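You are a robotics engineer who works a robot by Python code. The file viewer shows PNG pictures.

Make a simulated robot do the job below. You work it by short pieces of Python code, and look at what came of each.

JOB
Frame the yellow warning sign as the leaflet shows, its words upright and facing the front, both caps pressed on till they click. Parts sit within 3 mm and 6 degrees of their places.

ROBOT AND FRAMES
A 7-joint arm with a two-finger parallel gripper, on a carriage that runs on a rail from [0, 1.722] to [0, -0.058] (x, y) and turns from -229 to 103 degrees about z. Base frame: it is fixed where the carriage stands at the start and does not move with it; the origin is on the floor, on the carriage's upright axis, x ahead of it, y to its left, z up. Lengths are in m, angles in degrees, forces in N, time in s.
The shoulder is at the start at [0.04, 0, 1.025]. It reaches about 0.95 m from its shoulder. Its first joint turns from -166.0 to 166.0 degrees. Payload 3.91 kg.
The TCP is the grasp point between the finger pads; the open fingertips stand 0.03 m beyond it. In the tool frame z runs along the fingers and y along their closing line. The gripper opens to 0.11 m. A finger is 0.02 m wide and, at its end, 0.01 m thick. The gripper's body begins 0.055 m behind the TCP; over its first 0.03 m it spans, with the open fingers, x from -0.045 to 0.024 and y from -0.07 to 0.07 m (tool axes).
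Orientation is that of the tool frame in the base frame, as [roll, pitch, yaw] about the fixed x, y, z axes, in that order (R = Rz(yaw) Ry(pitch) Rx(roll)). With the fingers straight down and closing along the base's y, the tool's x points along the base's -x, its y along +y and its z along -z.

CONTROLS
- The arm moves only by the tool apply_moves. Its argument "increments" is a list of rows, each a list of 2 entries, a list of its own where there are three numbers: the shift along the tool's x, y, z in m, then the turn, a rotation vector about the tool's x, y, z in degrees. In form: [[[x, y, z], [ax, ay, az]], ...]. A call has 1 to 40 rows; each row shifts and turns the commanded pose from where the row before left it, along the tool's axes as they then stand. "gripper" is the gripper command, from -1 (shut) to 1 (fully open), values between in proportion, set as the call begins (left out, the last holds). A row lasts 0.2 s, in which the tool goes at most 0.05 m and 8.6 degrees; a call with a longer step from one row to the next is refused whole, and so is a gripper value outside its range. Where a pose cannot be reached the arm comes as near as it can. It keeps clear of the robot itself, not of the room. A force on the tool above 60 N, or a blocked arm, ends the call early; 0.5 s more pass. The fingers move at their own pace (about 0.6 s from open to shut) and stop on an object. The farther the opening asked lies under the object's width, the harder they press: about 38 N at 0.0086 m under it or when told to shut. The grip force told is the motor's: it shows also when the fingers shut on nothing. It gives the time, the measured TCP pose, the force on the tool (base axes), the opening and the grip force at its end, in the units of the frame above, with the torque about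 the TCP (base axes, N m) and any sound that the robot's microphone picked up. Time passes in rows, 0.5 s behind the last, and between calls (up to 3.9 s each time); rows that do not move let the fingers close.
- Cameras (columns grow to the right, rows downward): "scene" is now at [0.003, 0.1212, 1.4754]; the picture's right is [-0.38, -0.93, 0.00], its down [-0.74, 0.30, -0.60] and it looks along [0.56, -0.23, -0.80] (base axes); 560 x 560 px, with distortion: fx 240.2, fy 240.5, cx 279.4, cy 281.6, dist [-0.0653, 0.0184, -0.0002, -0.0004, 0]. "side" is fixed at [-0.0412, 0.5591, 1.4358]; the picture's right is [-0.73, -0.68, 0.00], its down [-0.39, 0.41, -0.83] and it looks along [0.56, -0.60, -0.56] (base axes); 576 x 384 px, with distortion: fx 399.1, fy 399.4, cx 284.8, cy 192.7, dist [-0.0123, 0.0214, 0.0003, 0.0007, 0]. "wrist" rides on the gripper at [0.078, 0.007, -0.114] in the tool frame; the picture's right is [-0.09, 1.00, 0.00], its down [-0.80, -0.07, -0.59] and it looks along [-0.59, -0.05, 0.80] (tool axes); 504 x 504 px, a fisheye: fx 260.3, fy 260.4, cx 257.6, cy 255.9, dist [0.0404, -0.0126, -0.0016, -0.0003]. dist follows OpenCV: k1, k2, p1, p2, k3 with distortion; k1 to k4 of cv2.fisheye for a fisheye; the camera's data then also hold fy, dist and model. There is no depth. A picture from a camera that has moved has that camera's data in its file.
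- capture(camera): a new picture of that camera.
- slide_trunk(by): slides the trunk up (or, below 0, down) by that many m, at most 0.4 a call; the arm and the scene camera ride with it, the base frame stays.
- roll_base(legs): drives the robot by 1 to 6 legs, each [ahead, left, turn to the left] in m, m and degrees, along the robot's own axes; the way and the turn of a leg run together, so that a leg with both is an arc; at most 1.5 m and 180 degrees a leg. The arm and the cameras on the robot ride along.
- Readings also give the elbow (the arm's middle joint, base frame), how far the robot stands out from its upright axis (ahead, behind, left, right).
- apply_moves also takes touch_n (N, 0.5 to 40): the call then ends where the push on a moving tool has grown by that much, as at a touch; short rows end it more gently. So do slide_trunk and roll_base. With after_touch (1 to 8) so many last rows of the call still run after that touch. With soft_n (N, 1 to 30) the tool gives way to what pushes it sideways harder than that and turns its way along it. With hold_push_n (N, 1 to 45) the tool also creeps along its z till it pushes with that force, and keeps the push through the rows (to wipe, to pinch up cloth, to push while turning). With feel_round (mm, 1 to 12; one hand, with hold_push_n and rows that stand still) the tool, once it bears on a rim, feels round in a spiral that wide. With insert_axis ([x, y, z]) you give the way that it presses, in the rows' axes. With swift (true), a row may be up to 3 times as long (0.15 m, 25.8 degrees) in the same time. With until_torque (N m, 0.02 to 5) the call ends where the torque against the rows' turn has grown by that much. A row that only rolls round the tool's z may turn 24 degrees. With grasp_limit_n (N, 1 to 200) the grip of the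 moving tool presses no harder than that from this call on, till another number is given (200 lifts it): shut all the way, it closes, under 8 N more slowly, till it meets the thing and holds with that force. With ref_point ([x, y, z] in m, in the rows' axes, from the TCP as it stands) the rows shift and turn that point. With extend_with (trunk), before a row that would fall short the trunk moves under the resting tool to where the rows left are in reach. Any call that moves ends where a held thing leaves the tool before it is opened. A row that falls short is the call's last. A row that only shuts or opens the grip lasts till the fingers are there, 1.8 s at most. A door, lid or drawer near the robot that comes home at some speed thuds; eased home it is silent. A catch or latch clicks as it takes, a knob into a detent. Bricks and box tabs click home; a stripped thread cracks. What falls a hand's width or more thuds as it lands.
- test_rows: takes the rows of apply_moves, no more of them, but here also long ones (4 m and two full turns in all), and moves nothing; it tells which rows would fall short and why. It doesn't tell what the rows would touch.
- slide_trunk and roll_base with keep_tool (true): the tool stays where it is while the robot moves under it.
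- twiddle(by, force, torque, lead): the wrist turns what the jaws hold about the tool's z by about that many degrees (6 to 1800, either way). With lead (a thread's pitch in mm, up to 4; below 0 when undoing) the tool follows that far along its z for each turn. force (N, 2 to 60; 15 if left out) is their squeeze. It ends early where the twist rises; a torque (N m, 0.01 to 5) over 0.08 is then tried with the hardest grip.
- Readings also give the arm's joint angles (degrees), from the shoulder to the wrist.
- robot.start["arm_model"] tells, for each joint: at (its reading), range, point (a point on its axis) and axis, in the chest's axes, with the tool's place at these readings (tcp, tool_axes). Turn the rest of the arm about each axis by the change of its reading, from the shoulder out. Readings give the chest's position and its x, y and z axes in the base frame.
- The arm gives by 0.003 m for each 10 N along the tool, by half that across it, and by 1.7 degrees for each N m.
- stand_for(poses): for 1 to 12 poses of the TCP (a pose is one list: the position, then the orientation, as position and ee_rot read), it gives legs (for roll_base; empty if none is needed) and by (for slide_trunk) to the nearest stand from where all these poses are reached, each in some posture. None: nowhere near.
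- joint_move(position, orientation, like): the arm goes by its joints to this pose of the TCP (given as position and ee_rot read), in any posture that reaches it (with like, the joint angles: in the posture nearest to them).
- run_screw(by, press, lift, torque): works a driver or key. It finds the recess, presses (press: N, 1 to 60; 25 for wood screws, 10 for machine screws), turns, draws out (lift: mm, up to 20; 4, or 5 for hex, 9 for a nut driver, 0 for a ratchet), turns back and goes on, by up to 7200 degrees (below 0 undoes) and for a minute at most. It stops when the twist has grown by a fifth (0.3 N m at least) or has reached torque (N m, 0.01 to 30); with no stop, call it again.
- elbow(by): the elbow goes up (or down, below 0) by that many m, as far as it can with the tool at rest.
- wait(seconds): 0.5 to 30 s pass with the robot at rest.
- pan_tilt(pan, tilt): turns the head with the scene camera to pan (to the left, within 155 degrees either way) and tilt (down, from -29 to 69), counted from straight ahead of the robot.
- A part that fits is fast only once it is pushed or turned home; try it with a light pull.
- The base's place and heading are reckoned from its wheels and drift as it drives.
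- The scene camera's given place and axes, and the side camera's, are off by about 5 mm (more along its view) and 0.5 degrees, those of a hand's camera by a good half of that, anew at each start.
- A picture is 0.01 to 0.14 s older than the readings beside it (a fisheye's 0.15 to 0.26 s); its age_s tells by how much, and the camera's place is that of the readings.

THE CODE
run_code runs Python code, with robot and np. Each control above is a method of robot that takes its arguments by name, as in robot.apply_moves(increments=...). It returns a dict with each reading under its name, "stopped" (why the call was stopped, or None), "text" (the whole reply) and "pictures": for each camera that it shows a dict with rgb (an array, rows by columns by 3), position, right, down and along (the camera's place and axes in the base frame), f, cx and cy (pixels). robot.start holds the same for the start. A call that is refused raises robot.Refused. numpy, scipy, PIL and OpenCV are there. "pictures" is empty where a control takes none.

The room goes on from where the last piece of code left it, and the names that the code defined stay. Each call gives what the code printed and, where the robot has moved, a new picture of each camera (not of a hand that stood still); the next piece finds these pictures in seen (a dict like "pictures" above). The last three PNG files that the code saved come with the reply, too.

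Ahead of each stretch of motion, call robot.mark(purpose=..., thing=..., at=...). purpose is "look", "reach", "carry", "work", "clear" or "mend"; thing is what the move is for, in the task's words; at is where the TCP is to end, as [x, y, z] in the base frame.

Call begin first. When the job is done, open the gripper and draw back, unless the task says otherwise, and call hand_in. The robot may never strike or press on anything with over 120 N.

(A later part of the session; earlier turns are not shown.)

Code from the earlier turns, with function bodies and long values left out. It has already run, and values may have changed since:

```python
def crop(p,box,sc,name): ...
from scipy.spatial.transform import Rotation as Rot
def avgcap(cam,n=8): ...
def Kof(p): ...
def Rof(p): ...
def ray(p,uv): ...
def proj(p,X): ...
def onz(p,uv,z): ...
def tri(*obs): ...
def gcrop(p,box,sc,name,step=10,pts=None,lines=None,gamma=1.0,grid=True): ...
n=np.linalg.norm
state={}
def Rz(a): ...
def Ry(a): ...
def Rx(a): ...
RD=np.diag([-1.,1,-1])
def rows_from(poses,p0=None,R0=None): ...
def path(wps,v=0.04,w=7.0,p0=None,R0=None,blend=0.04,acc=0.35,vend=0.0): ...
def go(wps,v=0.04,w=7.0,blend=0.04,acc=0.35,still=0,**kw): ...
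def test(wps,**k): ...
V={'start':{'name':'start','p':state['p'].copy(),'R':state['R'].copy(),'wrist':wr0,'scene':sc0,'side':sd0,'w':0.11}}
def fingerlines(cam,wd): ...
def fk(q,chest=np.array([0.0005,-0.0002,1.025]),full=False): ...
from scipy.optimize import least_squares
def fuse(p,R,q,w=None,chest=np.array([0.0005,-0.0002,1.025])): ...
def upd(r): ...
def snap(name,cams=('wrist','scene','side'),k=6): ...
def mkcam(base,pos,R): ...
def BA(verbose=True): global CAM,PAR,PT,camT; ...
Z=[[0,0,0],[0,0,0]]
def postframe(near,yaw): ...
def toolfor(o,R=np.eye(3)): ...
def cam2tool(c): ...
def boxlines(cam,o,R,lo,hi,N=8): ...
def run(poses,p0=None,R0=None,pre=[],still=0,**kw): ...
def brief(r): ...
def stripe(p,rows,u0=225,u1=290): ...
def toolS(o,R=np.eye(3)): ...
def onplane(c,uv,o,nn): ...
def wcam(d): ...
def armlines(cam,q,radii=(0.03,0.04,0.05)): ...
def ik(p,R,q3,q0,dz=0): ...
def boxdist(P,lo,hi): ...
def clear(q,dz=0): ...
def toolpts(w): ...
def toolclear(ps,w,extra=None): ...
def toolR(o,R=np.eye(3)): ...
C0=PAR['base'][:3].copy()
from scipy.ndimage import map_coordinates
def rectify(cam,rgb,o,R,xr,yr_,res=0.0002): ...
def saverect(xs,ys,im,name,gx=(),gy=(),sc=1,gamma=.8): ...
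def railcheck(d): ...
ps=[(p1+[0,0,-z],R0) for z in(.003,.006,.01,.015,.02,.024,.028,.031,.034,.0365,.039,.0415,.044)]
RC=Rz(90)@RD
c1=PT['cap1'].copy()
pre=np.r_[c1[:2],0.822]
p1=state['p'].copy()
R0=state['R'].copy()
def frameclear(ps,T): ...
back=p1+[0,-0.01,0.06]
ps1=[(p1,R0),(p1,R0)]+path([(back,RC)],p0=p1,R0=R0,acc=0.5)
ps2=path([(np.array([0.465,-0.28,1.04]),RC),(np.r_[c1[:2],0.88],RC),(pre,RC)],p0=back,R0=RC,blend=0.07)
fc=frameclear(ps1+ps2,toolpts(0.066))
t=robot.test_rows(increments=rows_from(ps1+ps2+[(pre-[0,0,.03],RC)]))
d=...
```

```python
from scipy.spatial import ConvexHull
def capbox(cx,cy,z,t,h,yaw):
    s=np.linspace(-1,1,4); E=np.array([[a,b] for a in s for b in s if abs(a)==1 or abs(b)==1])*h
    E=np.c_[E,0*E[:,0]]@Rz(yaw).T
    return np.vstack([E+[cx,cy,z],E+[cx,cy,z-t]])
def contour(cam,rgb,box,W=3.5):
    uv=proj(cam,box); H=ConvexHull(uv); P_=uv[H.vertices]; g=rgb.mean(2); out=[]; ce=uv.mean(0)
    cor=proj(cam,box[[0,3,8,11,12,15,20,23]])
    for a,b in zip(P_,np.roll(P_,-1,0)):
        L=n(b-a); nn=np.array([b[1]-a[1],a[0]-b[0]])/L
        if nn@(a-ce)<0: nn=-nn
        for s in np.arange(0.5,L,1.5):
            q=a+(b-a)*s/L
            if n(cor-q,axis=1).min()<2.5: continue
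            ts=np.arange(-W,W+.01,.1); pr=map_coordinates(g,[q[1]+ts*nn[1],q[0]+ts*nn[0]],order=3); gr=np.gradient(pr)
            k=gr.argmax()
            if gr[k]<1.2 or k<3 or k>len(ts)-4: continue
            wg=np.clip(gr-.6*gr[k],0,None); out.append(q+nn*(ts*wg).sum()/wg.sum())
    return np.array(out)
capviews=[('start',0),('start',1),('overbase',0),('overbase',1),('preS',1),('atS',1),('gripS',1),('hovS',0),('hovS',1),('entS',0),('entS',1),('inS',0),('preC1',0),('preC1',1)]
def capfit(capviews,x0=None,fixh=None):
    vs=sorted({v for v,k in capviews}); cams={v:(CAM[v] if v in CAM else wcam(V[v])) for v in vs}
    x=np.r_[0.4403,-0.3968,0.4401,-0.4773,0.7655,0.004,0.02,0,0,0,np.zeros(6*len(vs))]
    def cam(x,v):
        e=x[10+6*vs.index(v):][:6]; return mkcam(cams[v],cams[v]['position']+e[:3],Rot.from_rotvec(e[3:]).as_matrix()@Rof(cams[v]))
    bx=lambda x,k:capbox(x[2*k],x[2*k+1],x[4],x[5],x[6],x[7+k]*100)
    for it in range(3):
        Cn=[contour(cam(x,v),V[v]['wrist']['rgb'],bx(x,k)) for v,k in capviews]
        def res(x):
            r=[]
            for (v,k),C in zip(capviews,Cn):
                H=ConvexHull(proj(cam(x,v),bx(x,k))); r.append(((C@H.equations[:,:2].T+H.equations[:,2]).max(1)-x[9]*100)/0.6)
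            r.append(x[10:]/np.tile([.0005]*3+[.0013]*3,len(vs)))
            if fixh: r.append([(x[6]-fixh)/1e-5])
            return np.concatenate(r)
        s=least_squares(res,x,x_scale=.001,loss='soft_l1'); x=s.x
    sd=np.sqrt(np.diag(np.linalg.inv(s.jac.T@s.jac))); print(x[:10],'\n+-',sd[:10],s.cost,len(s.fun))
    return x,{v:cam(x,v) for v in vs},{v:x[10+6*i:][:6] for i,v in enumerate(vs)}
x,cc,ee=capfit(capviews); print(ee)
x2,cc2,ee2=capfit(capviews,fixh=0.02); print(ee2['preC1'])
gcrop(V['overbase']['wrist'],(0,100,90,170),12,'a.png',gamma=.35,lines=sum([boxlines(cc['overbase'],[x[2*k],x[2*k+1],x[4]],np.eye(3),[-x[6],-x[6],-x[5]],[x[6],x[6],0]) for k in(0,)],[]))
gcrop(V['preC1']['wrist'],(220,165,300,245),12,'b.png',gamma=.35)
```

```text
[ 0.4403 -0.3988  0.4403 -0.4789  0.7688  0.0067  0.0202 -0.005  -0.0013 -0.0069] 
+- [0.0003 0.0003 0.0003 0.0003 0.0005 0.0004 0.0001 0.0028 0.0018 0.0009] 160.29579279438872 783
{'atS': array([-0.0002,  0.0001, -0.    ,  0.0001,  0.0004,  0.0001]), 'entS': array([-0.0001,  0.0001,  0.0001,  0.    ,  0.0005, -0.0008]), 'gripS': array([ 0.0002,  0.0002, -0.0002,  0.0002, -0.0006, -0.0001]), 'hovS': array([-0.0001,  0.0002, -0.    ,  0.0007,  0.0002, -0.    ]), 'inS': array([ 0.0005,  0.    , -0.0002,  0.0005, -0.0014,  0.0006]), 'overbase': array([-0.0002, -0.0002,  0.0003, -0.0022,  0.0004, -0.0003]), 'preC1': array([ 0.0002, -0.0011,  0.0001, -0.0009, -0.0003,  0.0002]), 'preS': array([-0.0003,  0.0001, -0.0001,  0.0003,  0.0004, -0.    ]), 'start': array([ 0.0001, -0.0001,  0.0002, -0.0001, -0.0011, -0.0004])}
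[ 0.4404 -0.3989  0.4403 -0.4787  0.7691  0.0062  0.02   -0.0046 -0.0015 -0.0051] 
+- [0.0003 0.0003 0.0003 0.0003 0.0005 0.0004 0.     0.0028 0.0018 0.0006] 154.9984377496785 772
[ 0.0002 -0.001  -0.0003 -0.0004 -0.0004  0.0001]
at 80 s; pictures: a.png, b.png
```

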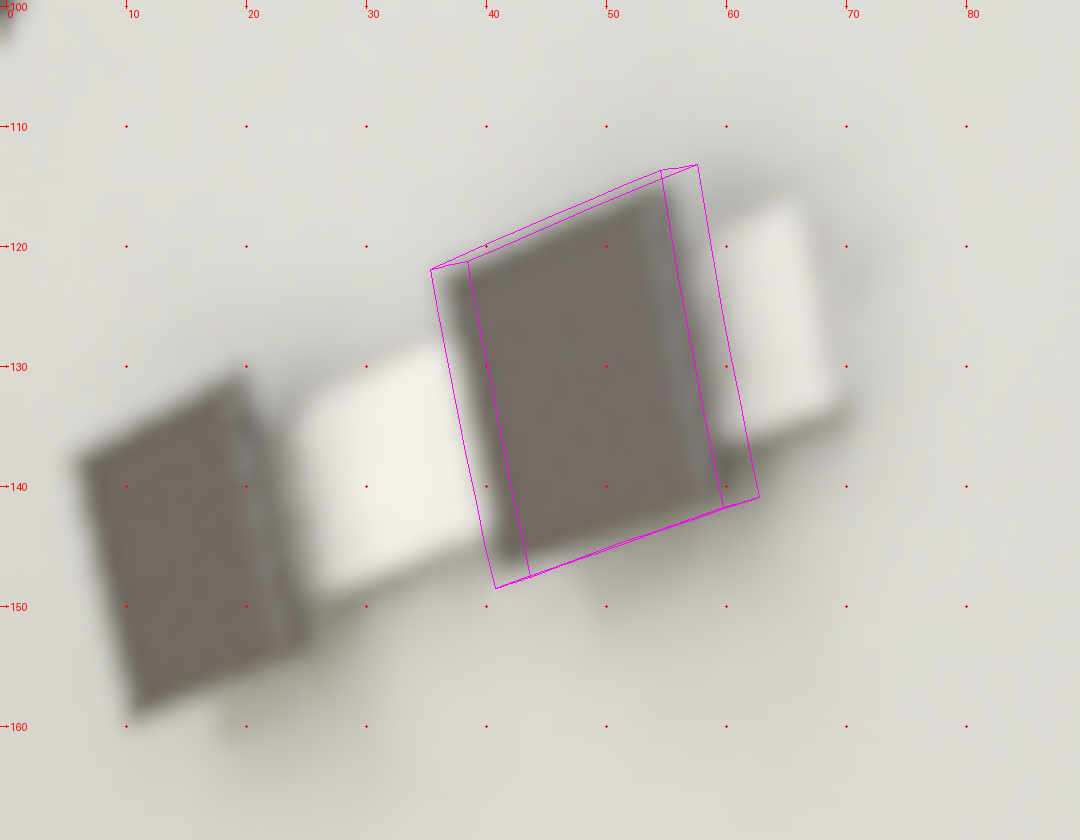

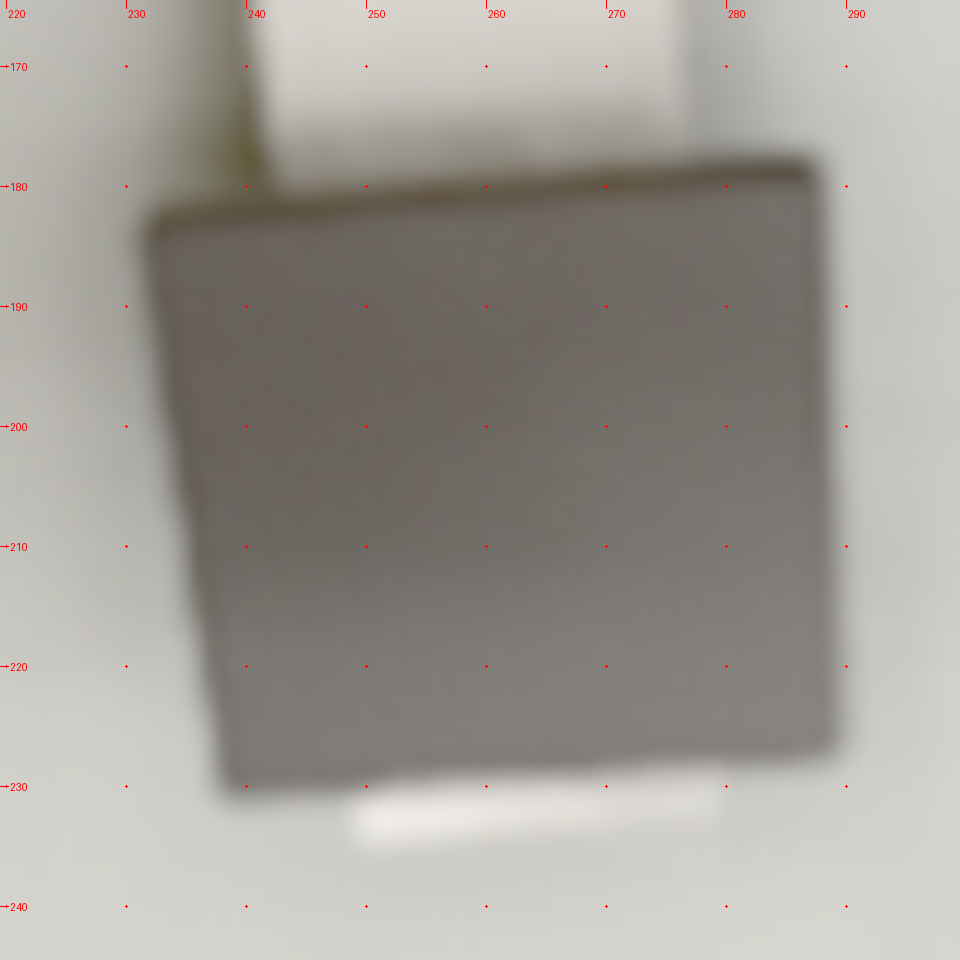

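```python
GAM=0.3
def contour(cam,rgb,box,W=3.5):
    uv=proj(cam,box); H=ConvexHull(uv); P_=uv[H.vertices]; g=255*(np.clip(rgb.mean(2),1,255)/255)**GAM; out=[]; ce=uv.mean(0)
    cor=proj(cam,box[[0,3,8,11,12,15,20,23]])
    for ia,ib,a,b in zip(H.vertices,np.roll(H.vertices,-1),P_,np.roll(P_,-1,0)):
        if TOPONLY and (ia>=12 or ib>=12): continue
        L=n(b-a); nn=np.array([b[1]-a[1],a[0]-b[0]])/L
        if nn@(a-ce)<0: nn=-nn
        for s in np.arange(0.5,L,1.5):
            q=a+(b-a)*s/L
            if n(cor-q,axis=1).min()<2.5: continue
            ts=np.arange(-W,W+.01,.1); pr=map_coordinates(g,[q[1]+ts*nn[1],q[0]+ts*nn[0]],order=1); gr=np.convolve(np.gradient(pr),np.ones(9)/9,'same')
            k=gr.argmax()
            if gr[k]<0.8 or k<5 or k>len(ts)-6: continue
            wg=np.clip(gr-.6*gr[k],0,None); out.append(q+nn*(ts*wg).sum()/wg.sum())
    return np.array(out)
for GAM,TOPONLY in((0.3,False),(1.0,True),(0.3,True)):
    print(GAM,TOPONLY)
    try:
        x,cc,ee=capfit(capviews); p,R=cam2tool(cc['preC1']); print('cap1 in tool',R.T@(np.r_[x[:2],x[4]]-p),'rel',np.r_[x[:2],x[4]]-p)
    except Exception as e: print(e)
```

```text
0.3 False
[ 0.4408 -0.3984  0.4408 -0.4791  0.7686  0.0038  0.0201 -0.     -0.0004 -0.008 ] 
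+- [0.0004 0.0003 0.0004 0.0003 0.0006 0.0004 0.0001 0.0025 0.0018 0.0008] 155.00973931363433 837
cap1 in tool [-0.0006  0.0006  0.0531] rel [-0.0003  0.0008 -0.0531]
1.0 True
Singular matrix
0.3 True
Singular matrix
at 80 s; pictures: none, as the robot has not moved
```

```python
GAM,TOPONLY=0.3,False
x,cc,ee=capfit(capviews); xc=x.copy()
state['p'],state['R']=cam2tool(cc['preC1'])
g1=np.r_[x[:2],x[4]-0.0036+0.03]
robot.mark(purpose='reach',thing='first cap',at=g1.tolist())
r=go([(g1,RC)],v=0.012,acc=0.5,gripper=-0.05,still=2)
d=snap('atC1',k=10)
capviews2=capviews+[('atC1',0),('atC1',1)]
x,cc,ee=capfit(capviews2); p,R=cam2tool(cc['atC1']); print('cap1 in tool',R.T@(np.r_[x[:2],x[4]]-p),ee['atC1'])
gcrop(d['wrist'],(180,30,340,280),4.5,'a.png',gamma=.5,lines=fingerlines(camT,d['w']))
gcrop(d['side'],(355,150,420,205),16,'b.png',gamma=.6)
```

```text
[ 0.4408 -0.3984  0.4408 -0.4791  0.7686  0.0038  0.0201 -0.     -0.0004 -0.008 ] 
+- [0.0004 0.0003 0.0004 0.0003 0.0006 0.0004 0.0001 0.0025 0.0018 0.0008] 155.00973931363433 837
rows 7
clock: 81.8 | position: [0.4402, -0.3975, 0.7943] | ee_rot: [-180.0, -0.2, -90.3] | contact_force: [0.2, 0.3, 0.9] | mean force: [-0.07, -0.05, -0.31] | moment: [-0.01, -0.01, -0.03] | gripper_width: 0.0519 | gripper_force: 0.1 | joint angles: [40.8, 47.7, -5.6, 93.4, 6.3, 38.8, -139.1] | elbow: [0.2692, -0.204, 1.2543] | chest position: [-0.0001, 0.0001, 1.0277] | stopped: None
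err [-0.0011  0.0011  0.0001] [-0.3513 -0.1042 -0.341 ]
fused [ 0.4398 -0.3972  0.7948] [-179.915    -0.3505  -90.3574] cam [-0.0005 -0.0003  0.0007]
[ 0.4408 -0.3981  0.4407 -0.4789  0.768   0.0026  0.0201 -0.0005 -0.0004 -0.0066] 
+- [0.0003 0.0003 0.0003 0.0003 0.0005 0.0002 0.0001 0.0016 0.0012 0.0007] 195.51830027537676 1184
cap1 in tool [-0.0001 -0.0007  0.0269] [ 0.0002 -0.001  -0.      0.0007 -0.0002 -0.0001]
at 82 s; pictures: scene, wrist, side, a.png, b.png
```

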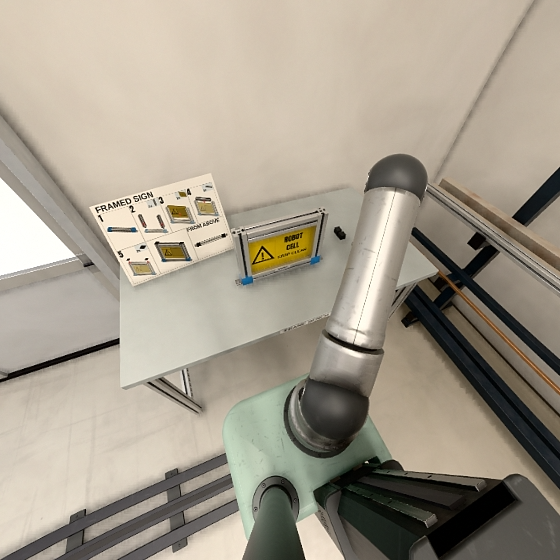

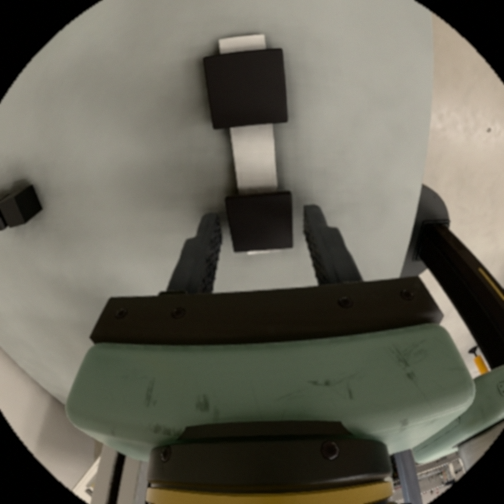

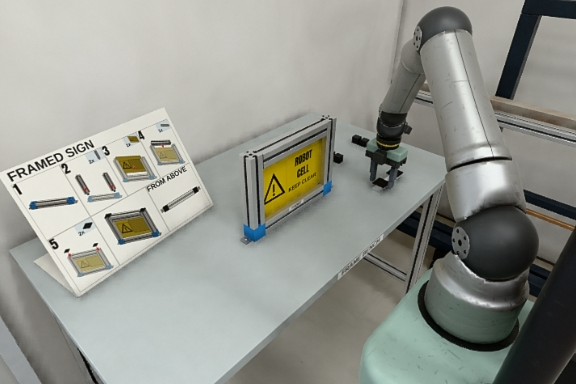

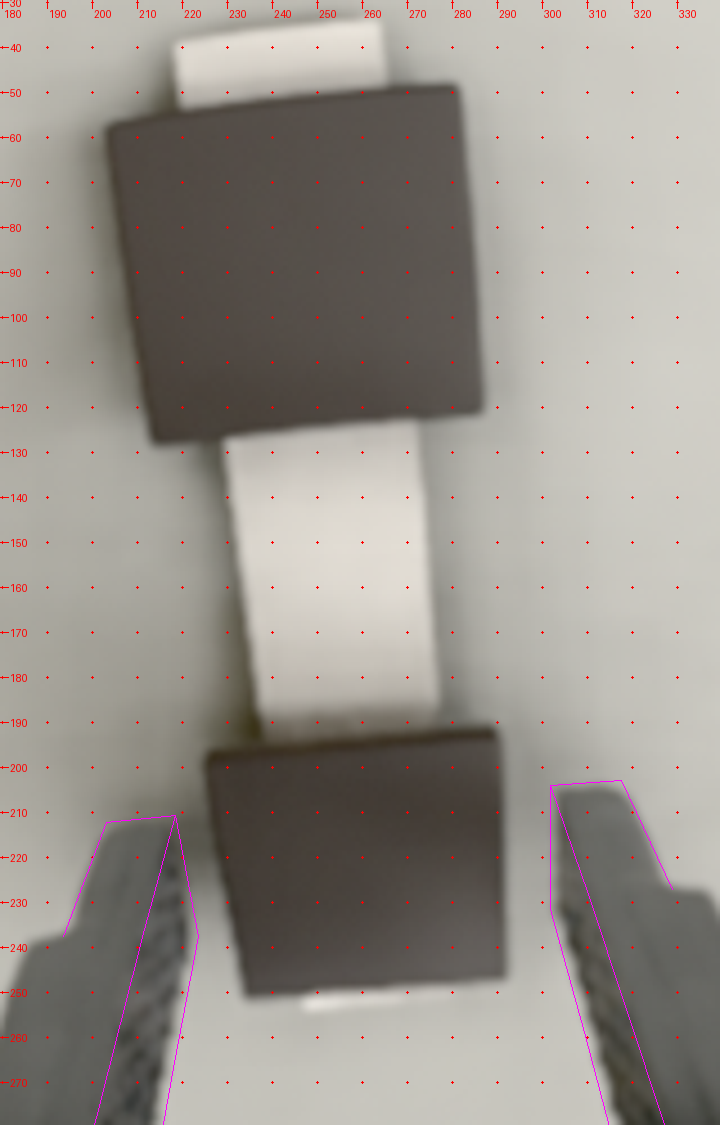

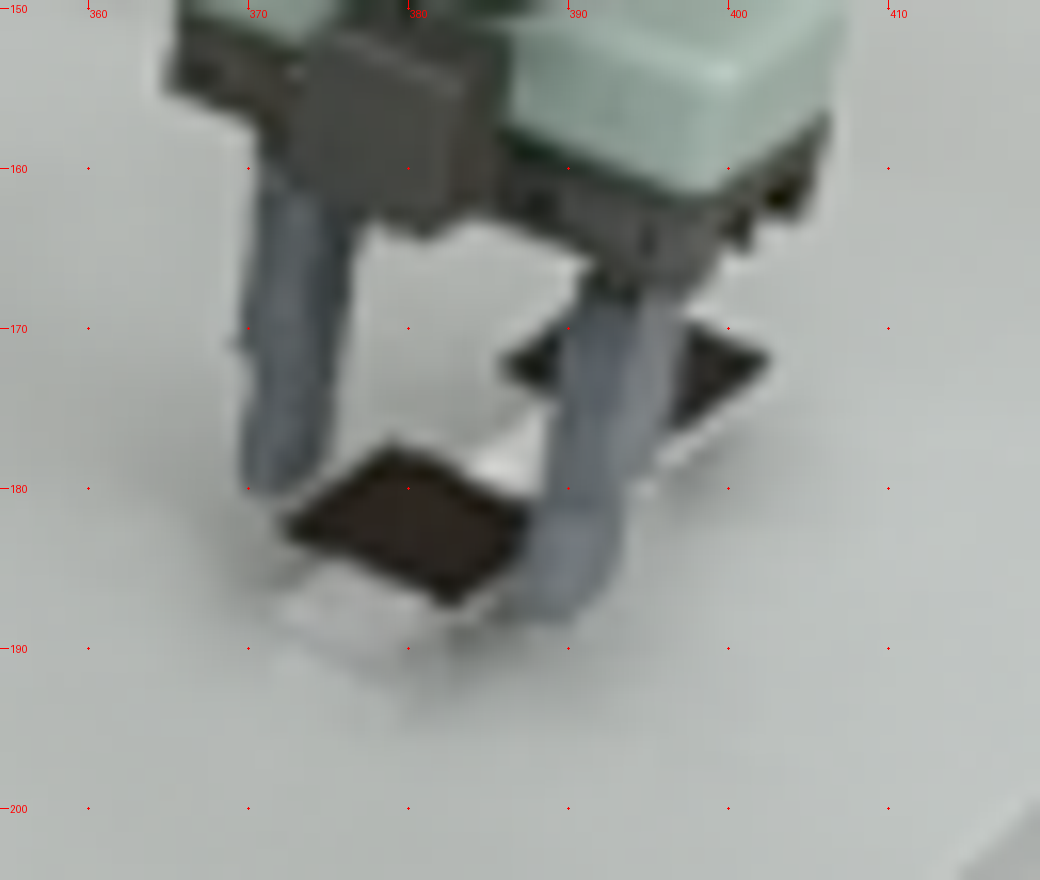

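```python
r=upd(robot.apply_moves(increments=[[[0,-0.0006,0.0007],[0,0,0]],Z,Z],gripper=-1)); brief(r)
d=snap('gripC1',k=10)
def cappose(d,x0=(0,0,0.0265),t=0.0035,bias=-0.66,verbose=True):
    # cap in the tool frame from its outline (edges at the fingers are left out)
    F=np.diag([1.,-1,-1]); bx=lambda x:capbox(0,0,0,t,0.0201,x[3]*100)@F+x[:3]
    x=np.r_[x0,0]
    for it in range(3):
        C=contour(camT,d['wrist']['rgb'],bx(x)); T=onplane(camT,C,np.array([0,0,x[2]]),np.array([0,0,1.]))
        C=C[(np.abs(T[:,1])<0.017)|(T[:,0]>0.014)]
        def res(x):
            H=ConvexHull(proj(camT,bx(x))); return ((C@H.equations[:,:2].T+H.equations[:,2]).max(1)-bias)/0.4
        s=least_squares(res,x,x_scale=.001,loss='soft_l1'); x=s.x
    if verbose: print('cap in tool',x,len(C),s.cost)
    return x
cappose(V['atC1']); cappose(d)
x,cc,ee=capfit(capviews2+[('gripC1',1)]); p,R=cam2tool(cc['gripC1']); print('cap1 in tool',R.T@(np.r_[x[:2],x[4]]-p),ee['gripC1'])
gcrop(d['wrist'],(190,170,330,280),8,'a.png',gamma=.5)
```

```text
clock: 82.8 | position: [0.4397, -0.397, 0.795] | ee_rot: [-179.8, -0.5, -90.4] | contact_force: [-0.3, 0.0, 2.8] | mean force: [-0.05, 0.42, 2.91] | moment: [-0.01, 0.04, 0.02] | gripper_width: 0.0388 | gripper_force: 38.3 | joint angles: [40.8, 47.8, -5.6, 93.2, 6.3, 38.9, -139.1] | elbow: [0.2723, -0.2039, 1.2534] | chest position: [-0.0002, 0.0002, 1.0278] | stopped: None
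fused [ 0.4403 -0.3974  0.7948] [-179.8386   -0.4131  -90.384 ] cam [-0.0003 -0.0012  0.0015]
cap in tool [-0.0013 -0.0007  0.0286  0.0015] 78 7.776468958822997
cap in tool [-0.0012 -0.0004  0.0285 -0.0018] 80 9.720301948584162
[ 0.4407 -0.398   0.4406 -0.4787  0.7681  0.0026  0.0201 -0.0005 -0.0004 -0.0066] 
+- [0.0003 0.0003 0.0003 0.0003 0.0005 0.0002 0.0001 0.0016 0.0009 0.0007] 227.55756582088605 1381
cap1 in tool [-0.0004  0.0001  0.0266] [ 0.0004 -0.0007 -0.0001 -0.0004 -0.0001 -0.    ]
at 83 s; pictures: scene, wrist, side, a.png
```

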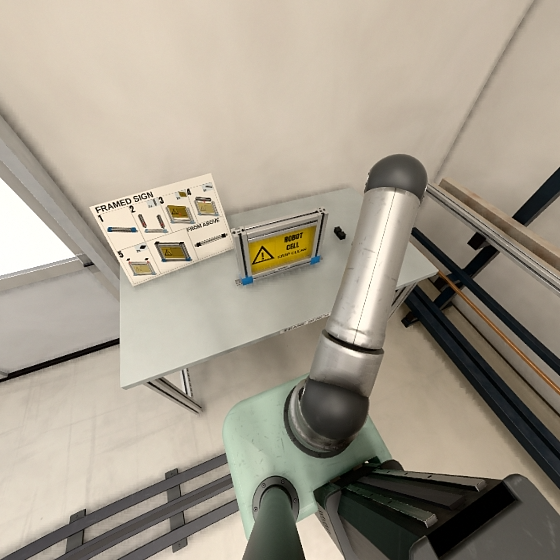

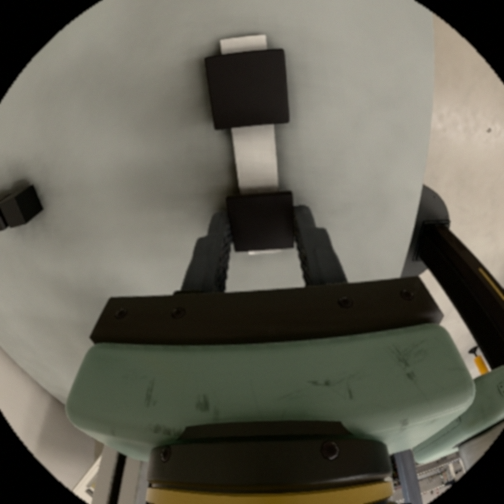

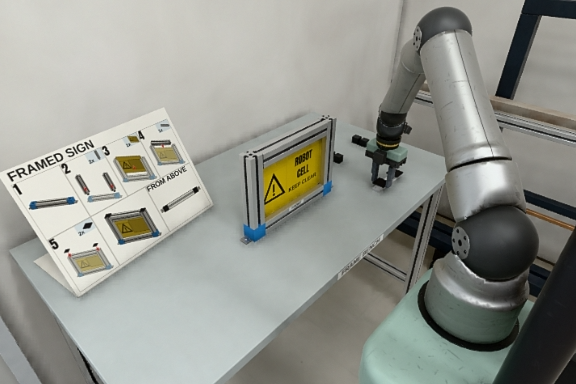

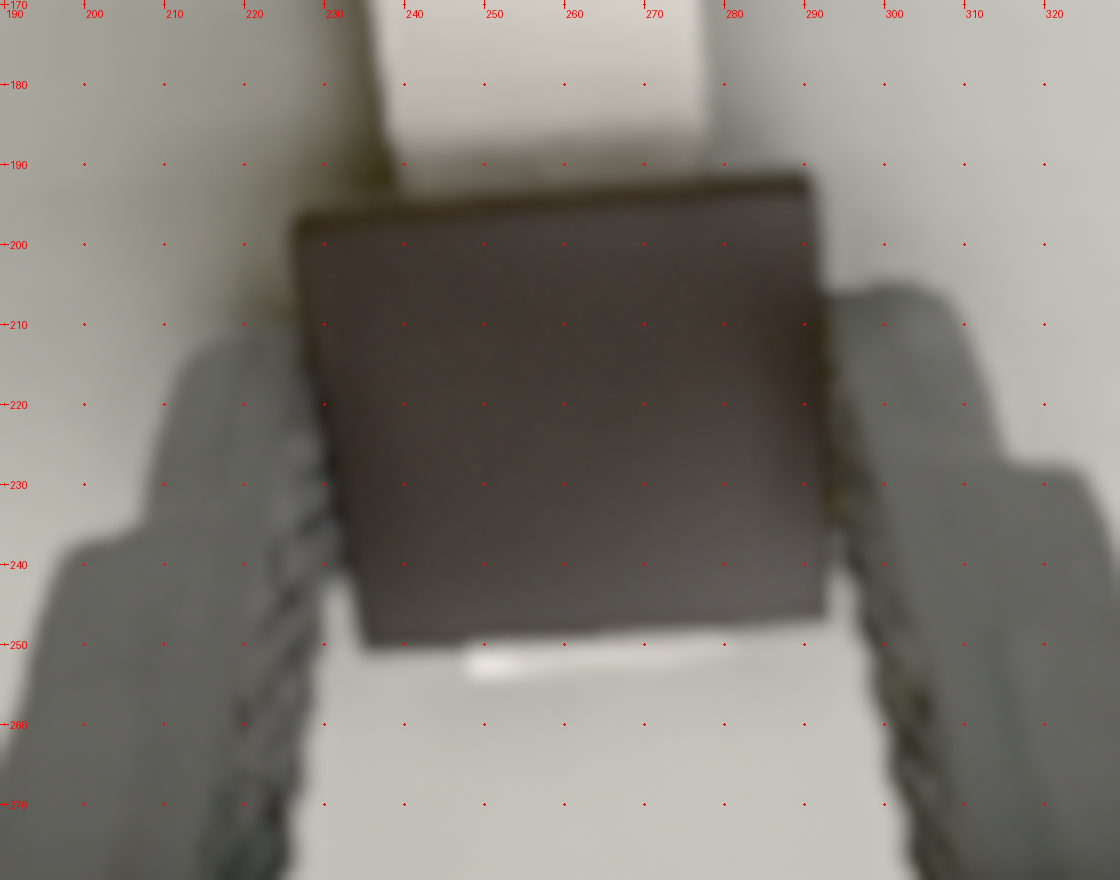

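```python
topL=PT['holeL']+[0,0,.2]; topR=PT['holeR']+[0,0,.2]
cT=np.array([-0.0004,0,0.0305])  # underside centre of the plate, tool frame
toolC=lambda o,R=RC:(np.array(o)-R@cT,R)
hov=toolC(topL+[0.0003,0,0.022]); fin=toolC(topL)
p1=state['p'].copy();R0=state['R'].copy()
wp=[(p1+[0,0,0.06],R0),(np.array([0.465,-0.2,1.05]),RC),(hov[0]+[-0.008,-0.012,0.025],RC),hov]
ps=path(wp,blend=0.06,acc=0.3)
print(frameclear(ps,np.vstack([toolpts(0.04),[[0,0,0.047]]])),np.array([p for p,R in ps[:4]])-p1)
t=robot.test_rows(increments=rows_from(ps+[fin])); print(t['text'])
if 'every row' in t['text']:
    robot.mark(purpose='carry',thing='first cap',at=fin[0].tolist())
    r=run(ps,p1+[0,0,-0.0007],R0,still=2)
    d=snap('hovC1',k=10); c=wcam(d); cappose(d)
    L=boxlines(c,topL,np.eye(3),[-.02,-.02,0],[.02,.02,0])+boxlines(c,topL,np.eye(3),[-.004,-.14,0],[.004,.02,0])
    gcrop(d['wrist'],(190,120,330,280),7,'a.png',gamma=.6,lines=L)
    gcrop(d['side'],(220,105,290,175),15,'b.png',gamma=.7)
    gcrop(d['scene'],(210,190,270,250),15,'c.png',gamma=.7)
```

```text
[0.079  0.079  0.0768 0.0606 0.0357 0.0187 0.0214 0.0435 0.0445 0.04   0.0377 0.0349 0.0329 0.0309 0.0235 0.024  0.0187 0.0053 0.0005] [[0.     0.     0.0055]
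 [0.     0.     0.0221]
 [0.0003 0.0023 0.0487]
 [0.0024 0.019  0.0787]]
every row is in reach
rows 21
clock: 87.1 | position: [0.559, 0.0211, 1.0428] | ee_rot: [179.7, 0.2, -89.8] | contact_force: [0.2, 0.3, 0.7] | mean force: [0.2, 0.13, -0.7] | moment: [-0.03, 0.02, 0.01] | gripper_width: 0.0388 | gripper_force: 38.6 | joint angles: [1.0, 22.3, 4.3, 92.4, -1.6, 65.7, -86.5] | elbow: [0.2194, 0.0002, 1.3646] | chest position: [0.0007, -0.0001, 1.0258] | stopped: None
err [-0.0002 -0.0003  0.0009] [0.1692 0.325  0.1654]
fused [0.5605 0.0213 1.0426] [179.6387   0.1777 -89.8474] cam [-0.0003 -0.0007 -0.0004]
cap in tool [-0.0015 -0.0004  0.029  -0.0038] 72 6.445111930450638
at 87 s; pictures: scene, wrist, side, a.png, b.png, c.png
```

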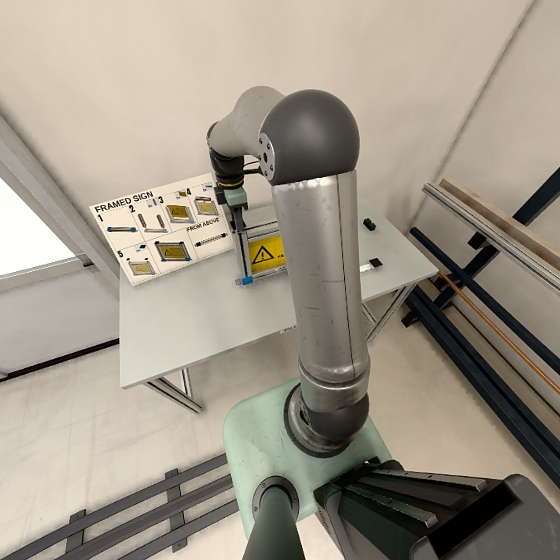

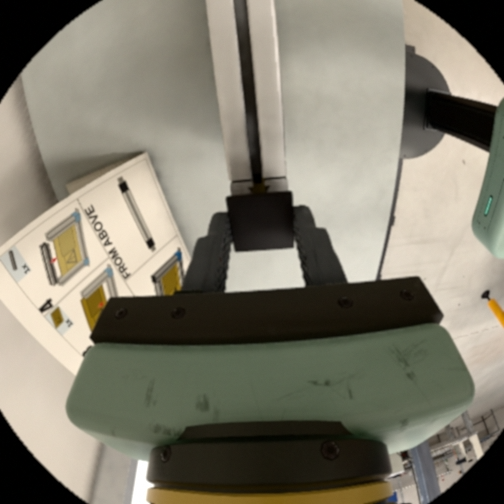

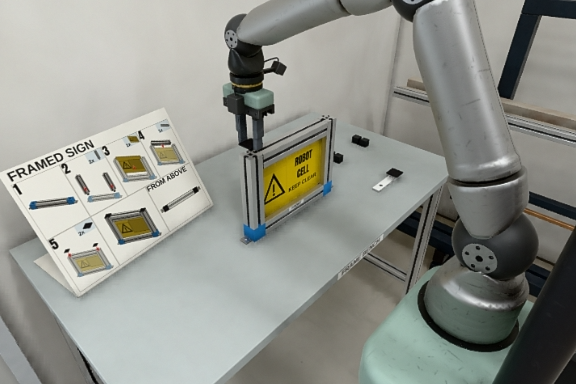

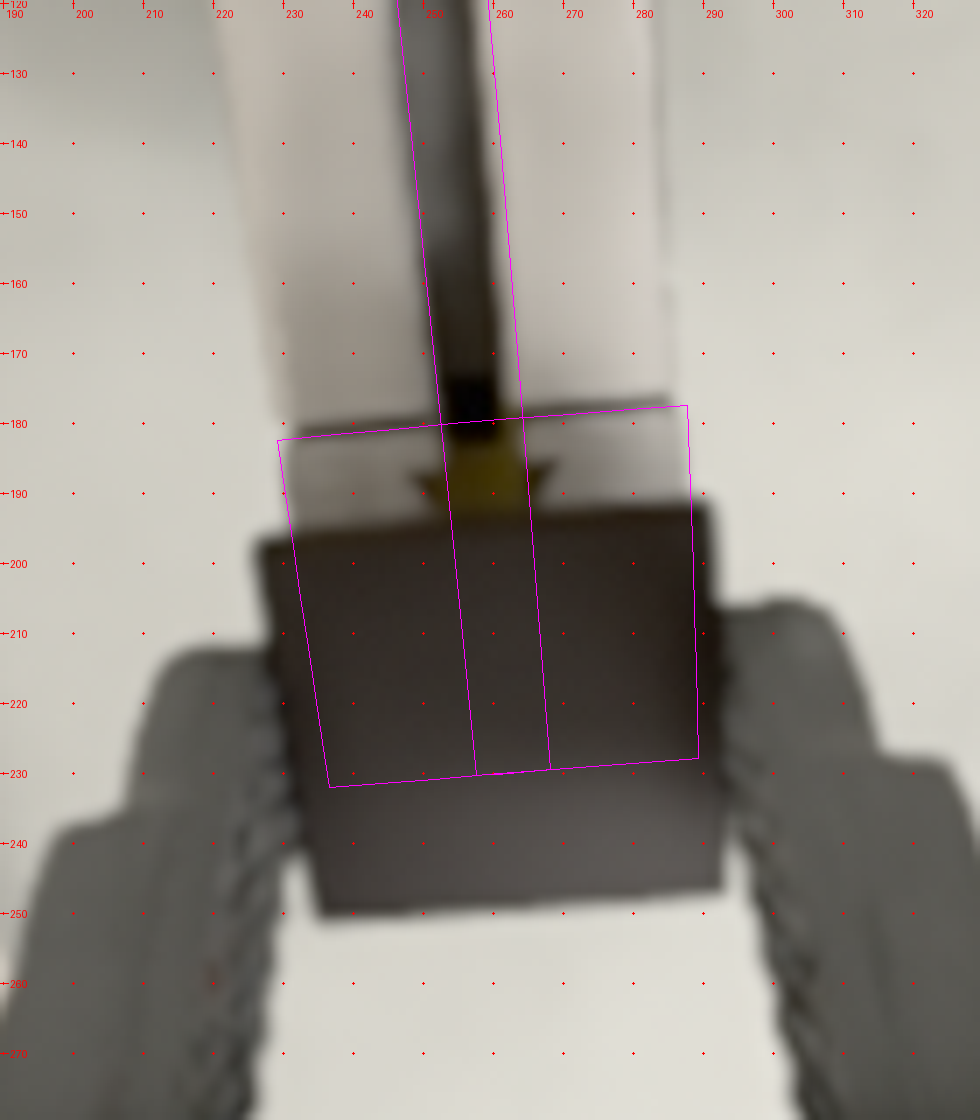

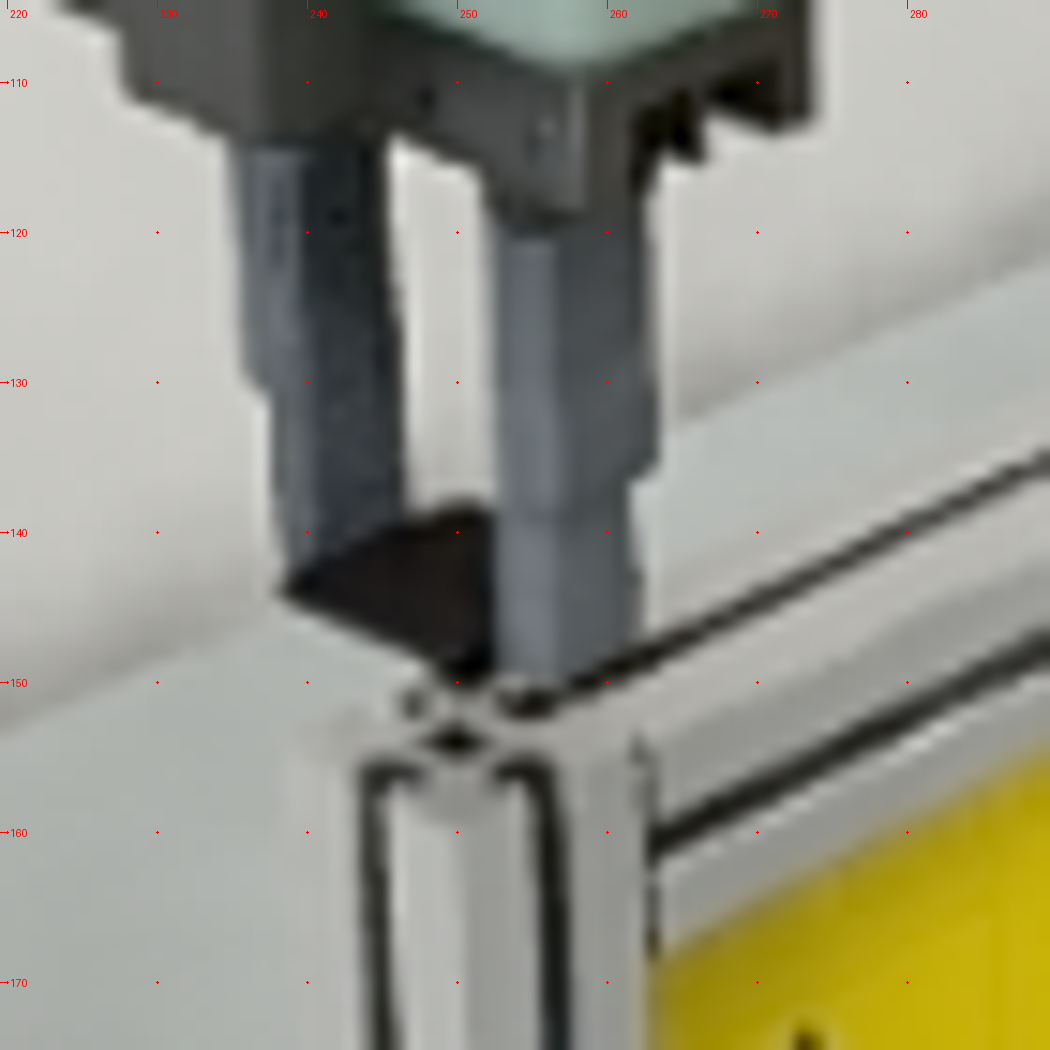

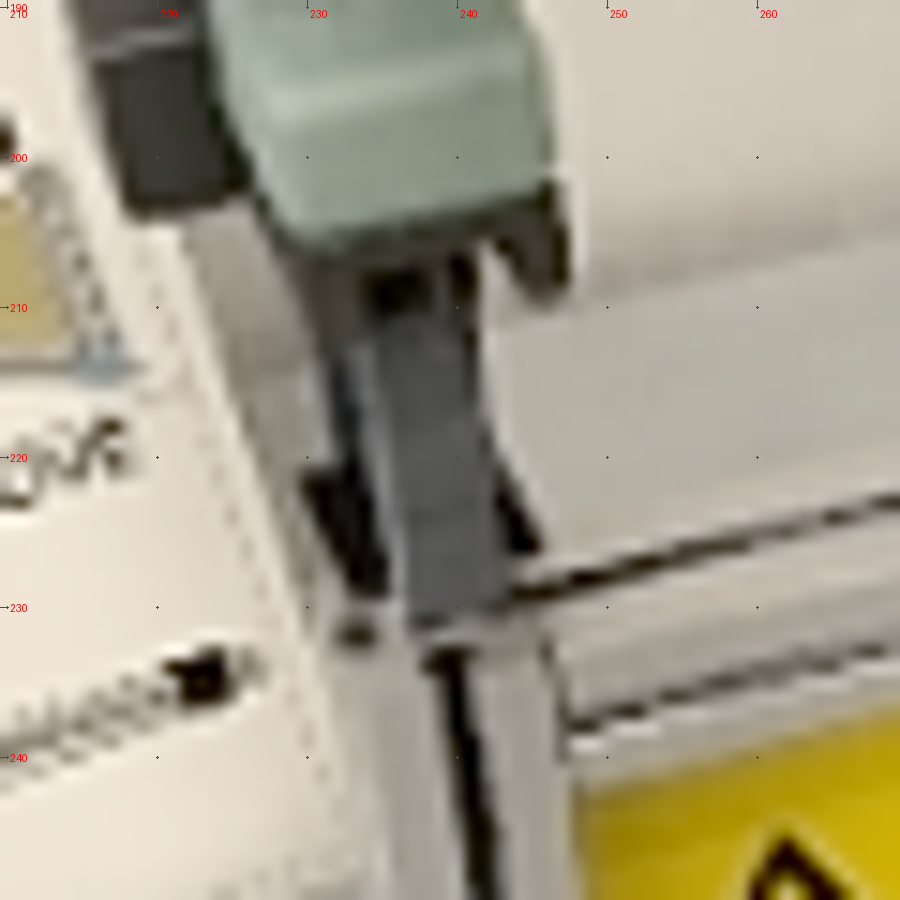

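```python
d=V['hovC1']; c=wcam(d)
xs,ys,im=rectify(c,d['wrist']['rgb'],topL,np.eye(3),(-.025,.025),(-.03,0.0),0.0001)
saverect(xs,ys,im,'a.png',(-.02,-.008,0,.008,.02),(-.02,-.0157),2)
print('cap',d['p']+d['R']@cT-topL)
xs,ys,im=rectify(camT,d['wrist']['rgb'],[0,0,0.027],np.array([[0,-1.,0],[-1,0,0],[0,0,-1]]),(-.025,.025),(-.025,0.025),0.0001)
saverect(xs,ys,im,'b.png',(-.0195,0,.0195),(-.0195,0,.0195),2,gamma=.5)
```

```text
cap [ 0.0001 -0.0001  0.023 ]
at 87 s; pictures: a.png, b.png
```

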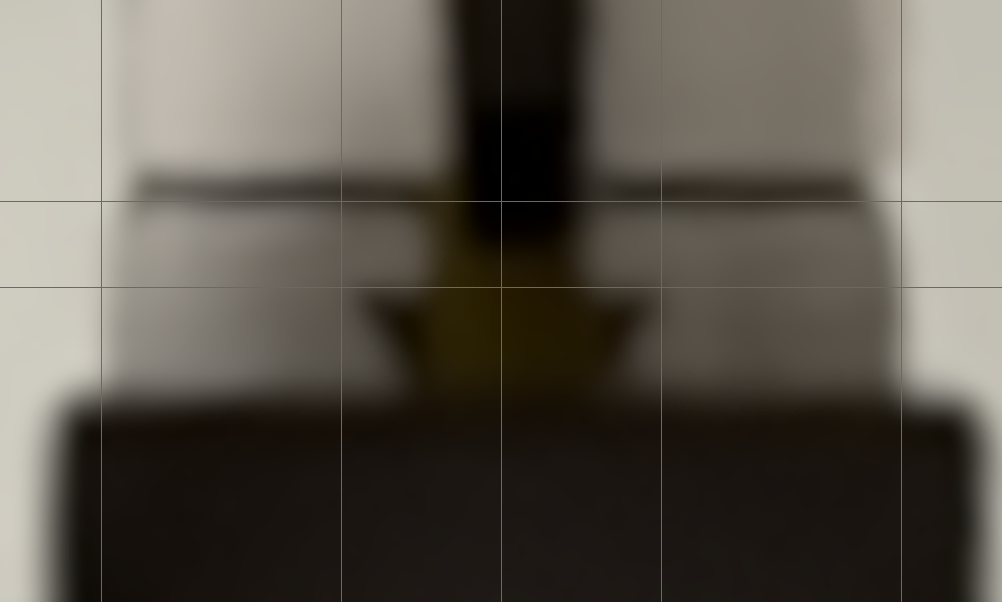

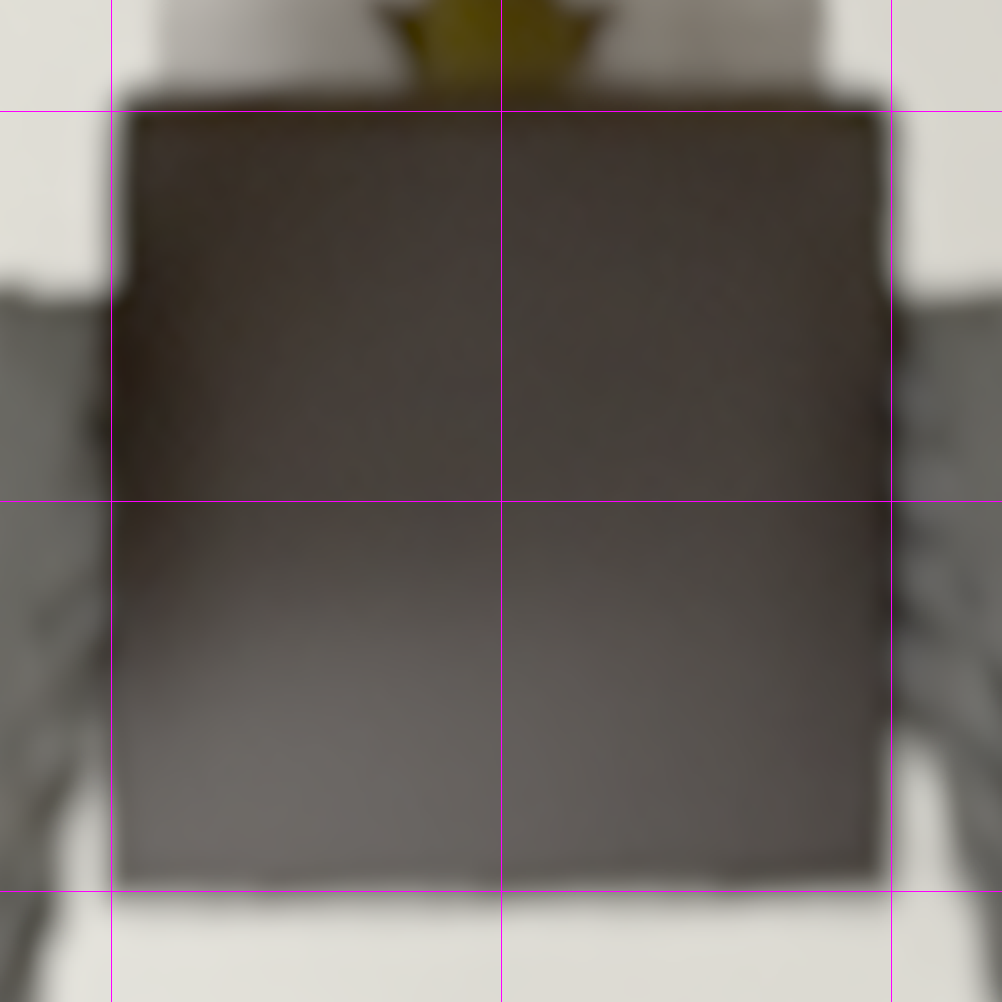

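```python
p1=state['p'].copy();R0=state['R'].copy()
ps=[(p1+[0.0001,0.0003,-z],R0) for z in(.003,.007,.010,.013,.016,.019,.0215,.024,.0265)]
r=run(ps,touch_n=8,still=1)
d=snap('inC1',k=8); print('cap',d['p']+d['R']@cT-topL); cappose(d)
gcrop(d['wrist'],(190,150,330,280),7,'a.png',gamma=.6)
gcrop(d['side'],(220,115,290,185),15,'b.png',gamma=.7)
```

```text
rows 10
clock: 89.7 | position: [0.5614, 0.0219, 1.02] | ee_rot: [-179.9, 0.2, -90.0] | contact_force: [0.7, 0.9, 2.5] | moment: [0.01, -0.02, -0.03] | gripper_width: 0.0388 | gripper_force: 37.8 | joint angles: [1.0, 23.3, 4.4, 94.5, -1.8, 62.2, -86.3] | elbow: [0.2258, -0.0009, 1.3631] | chest position: [0.0006, -0.0001, 1.0258] | stopped in row 10: the force on the tool changed by as much as was asked; the commanded pose now lies on the row's line, as far along as the tool got | stopped: stopped in row 10: the force on the tool changed by as much as was asked; the commanded pose now lies on the row's line, as far along as the tool got
err [0.0007 0.0004 0.0044] [-0.0104 -0.4423 -0.0332]
fused [0.5615 0.0222 1.0206] [-179.9203    0.1855  -89.8792] cam [-0.0007 -0.0004 -0.0001]
cap [0.0013 0.0008 0.001 ]
cap in tool [-0.001  -0.0003  0.0284 -0.0046] 74 17.91952608298646
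at 90 s; pictures: scene, wrist, side, a.png, b.png
```

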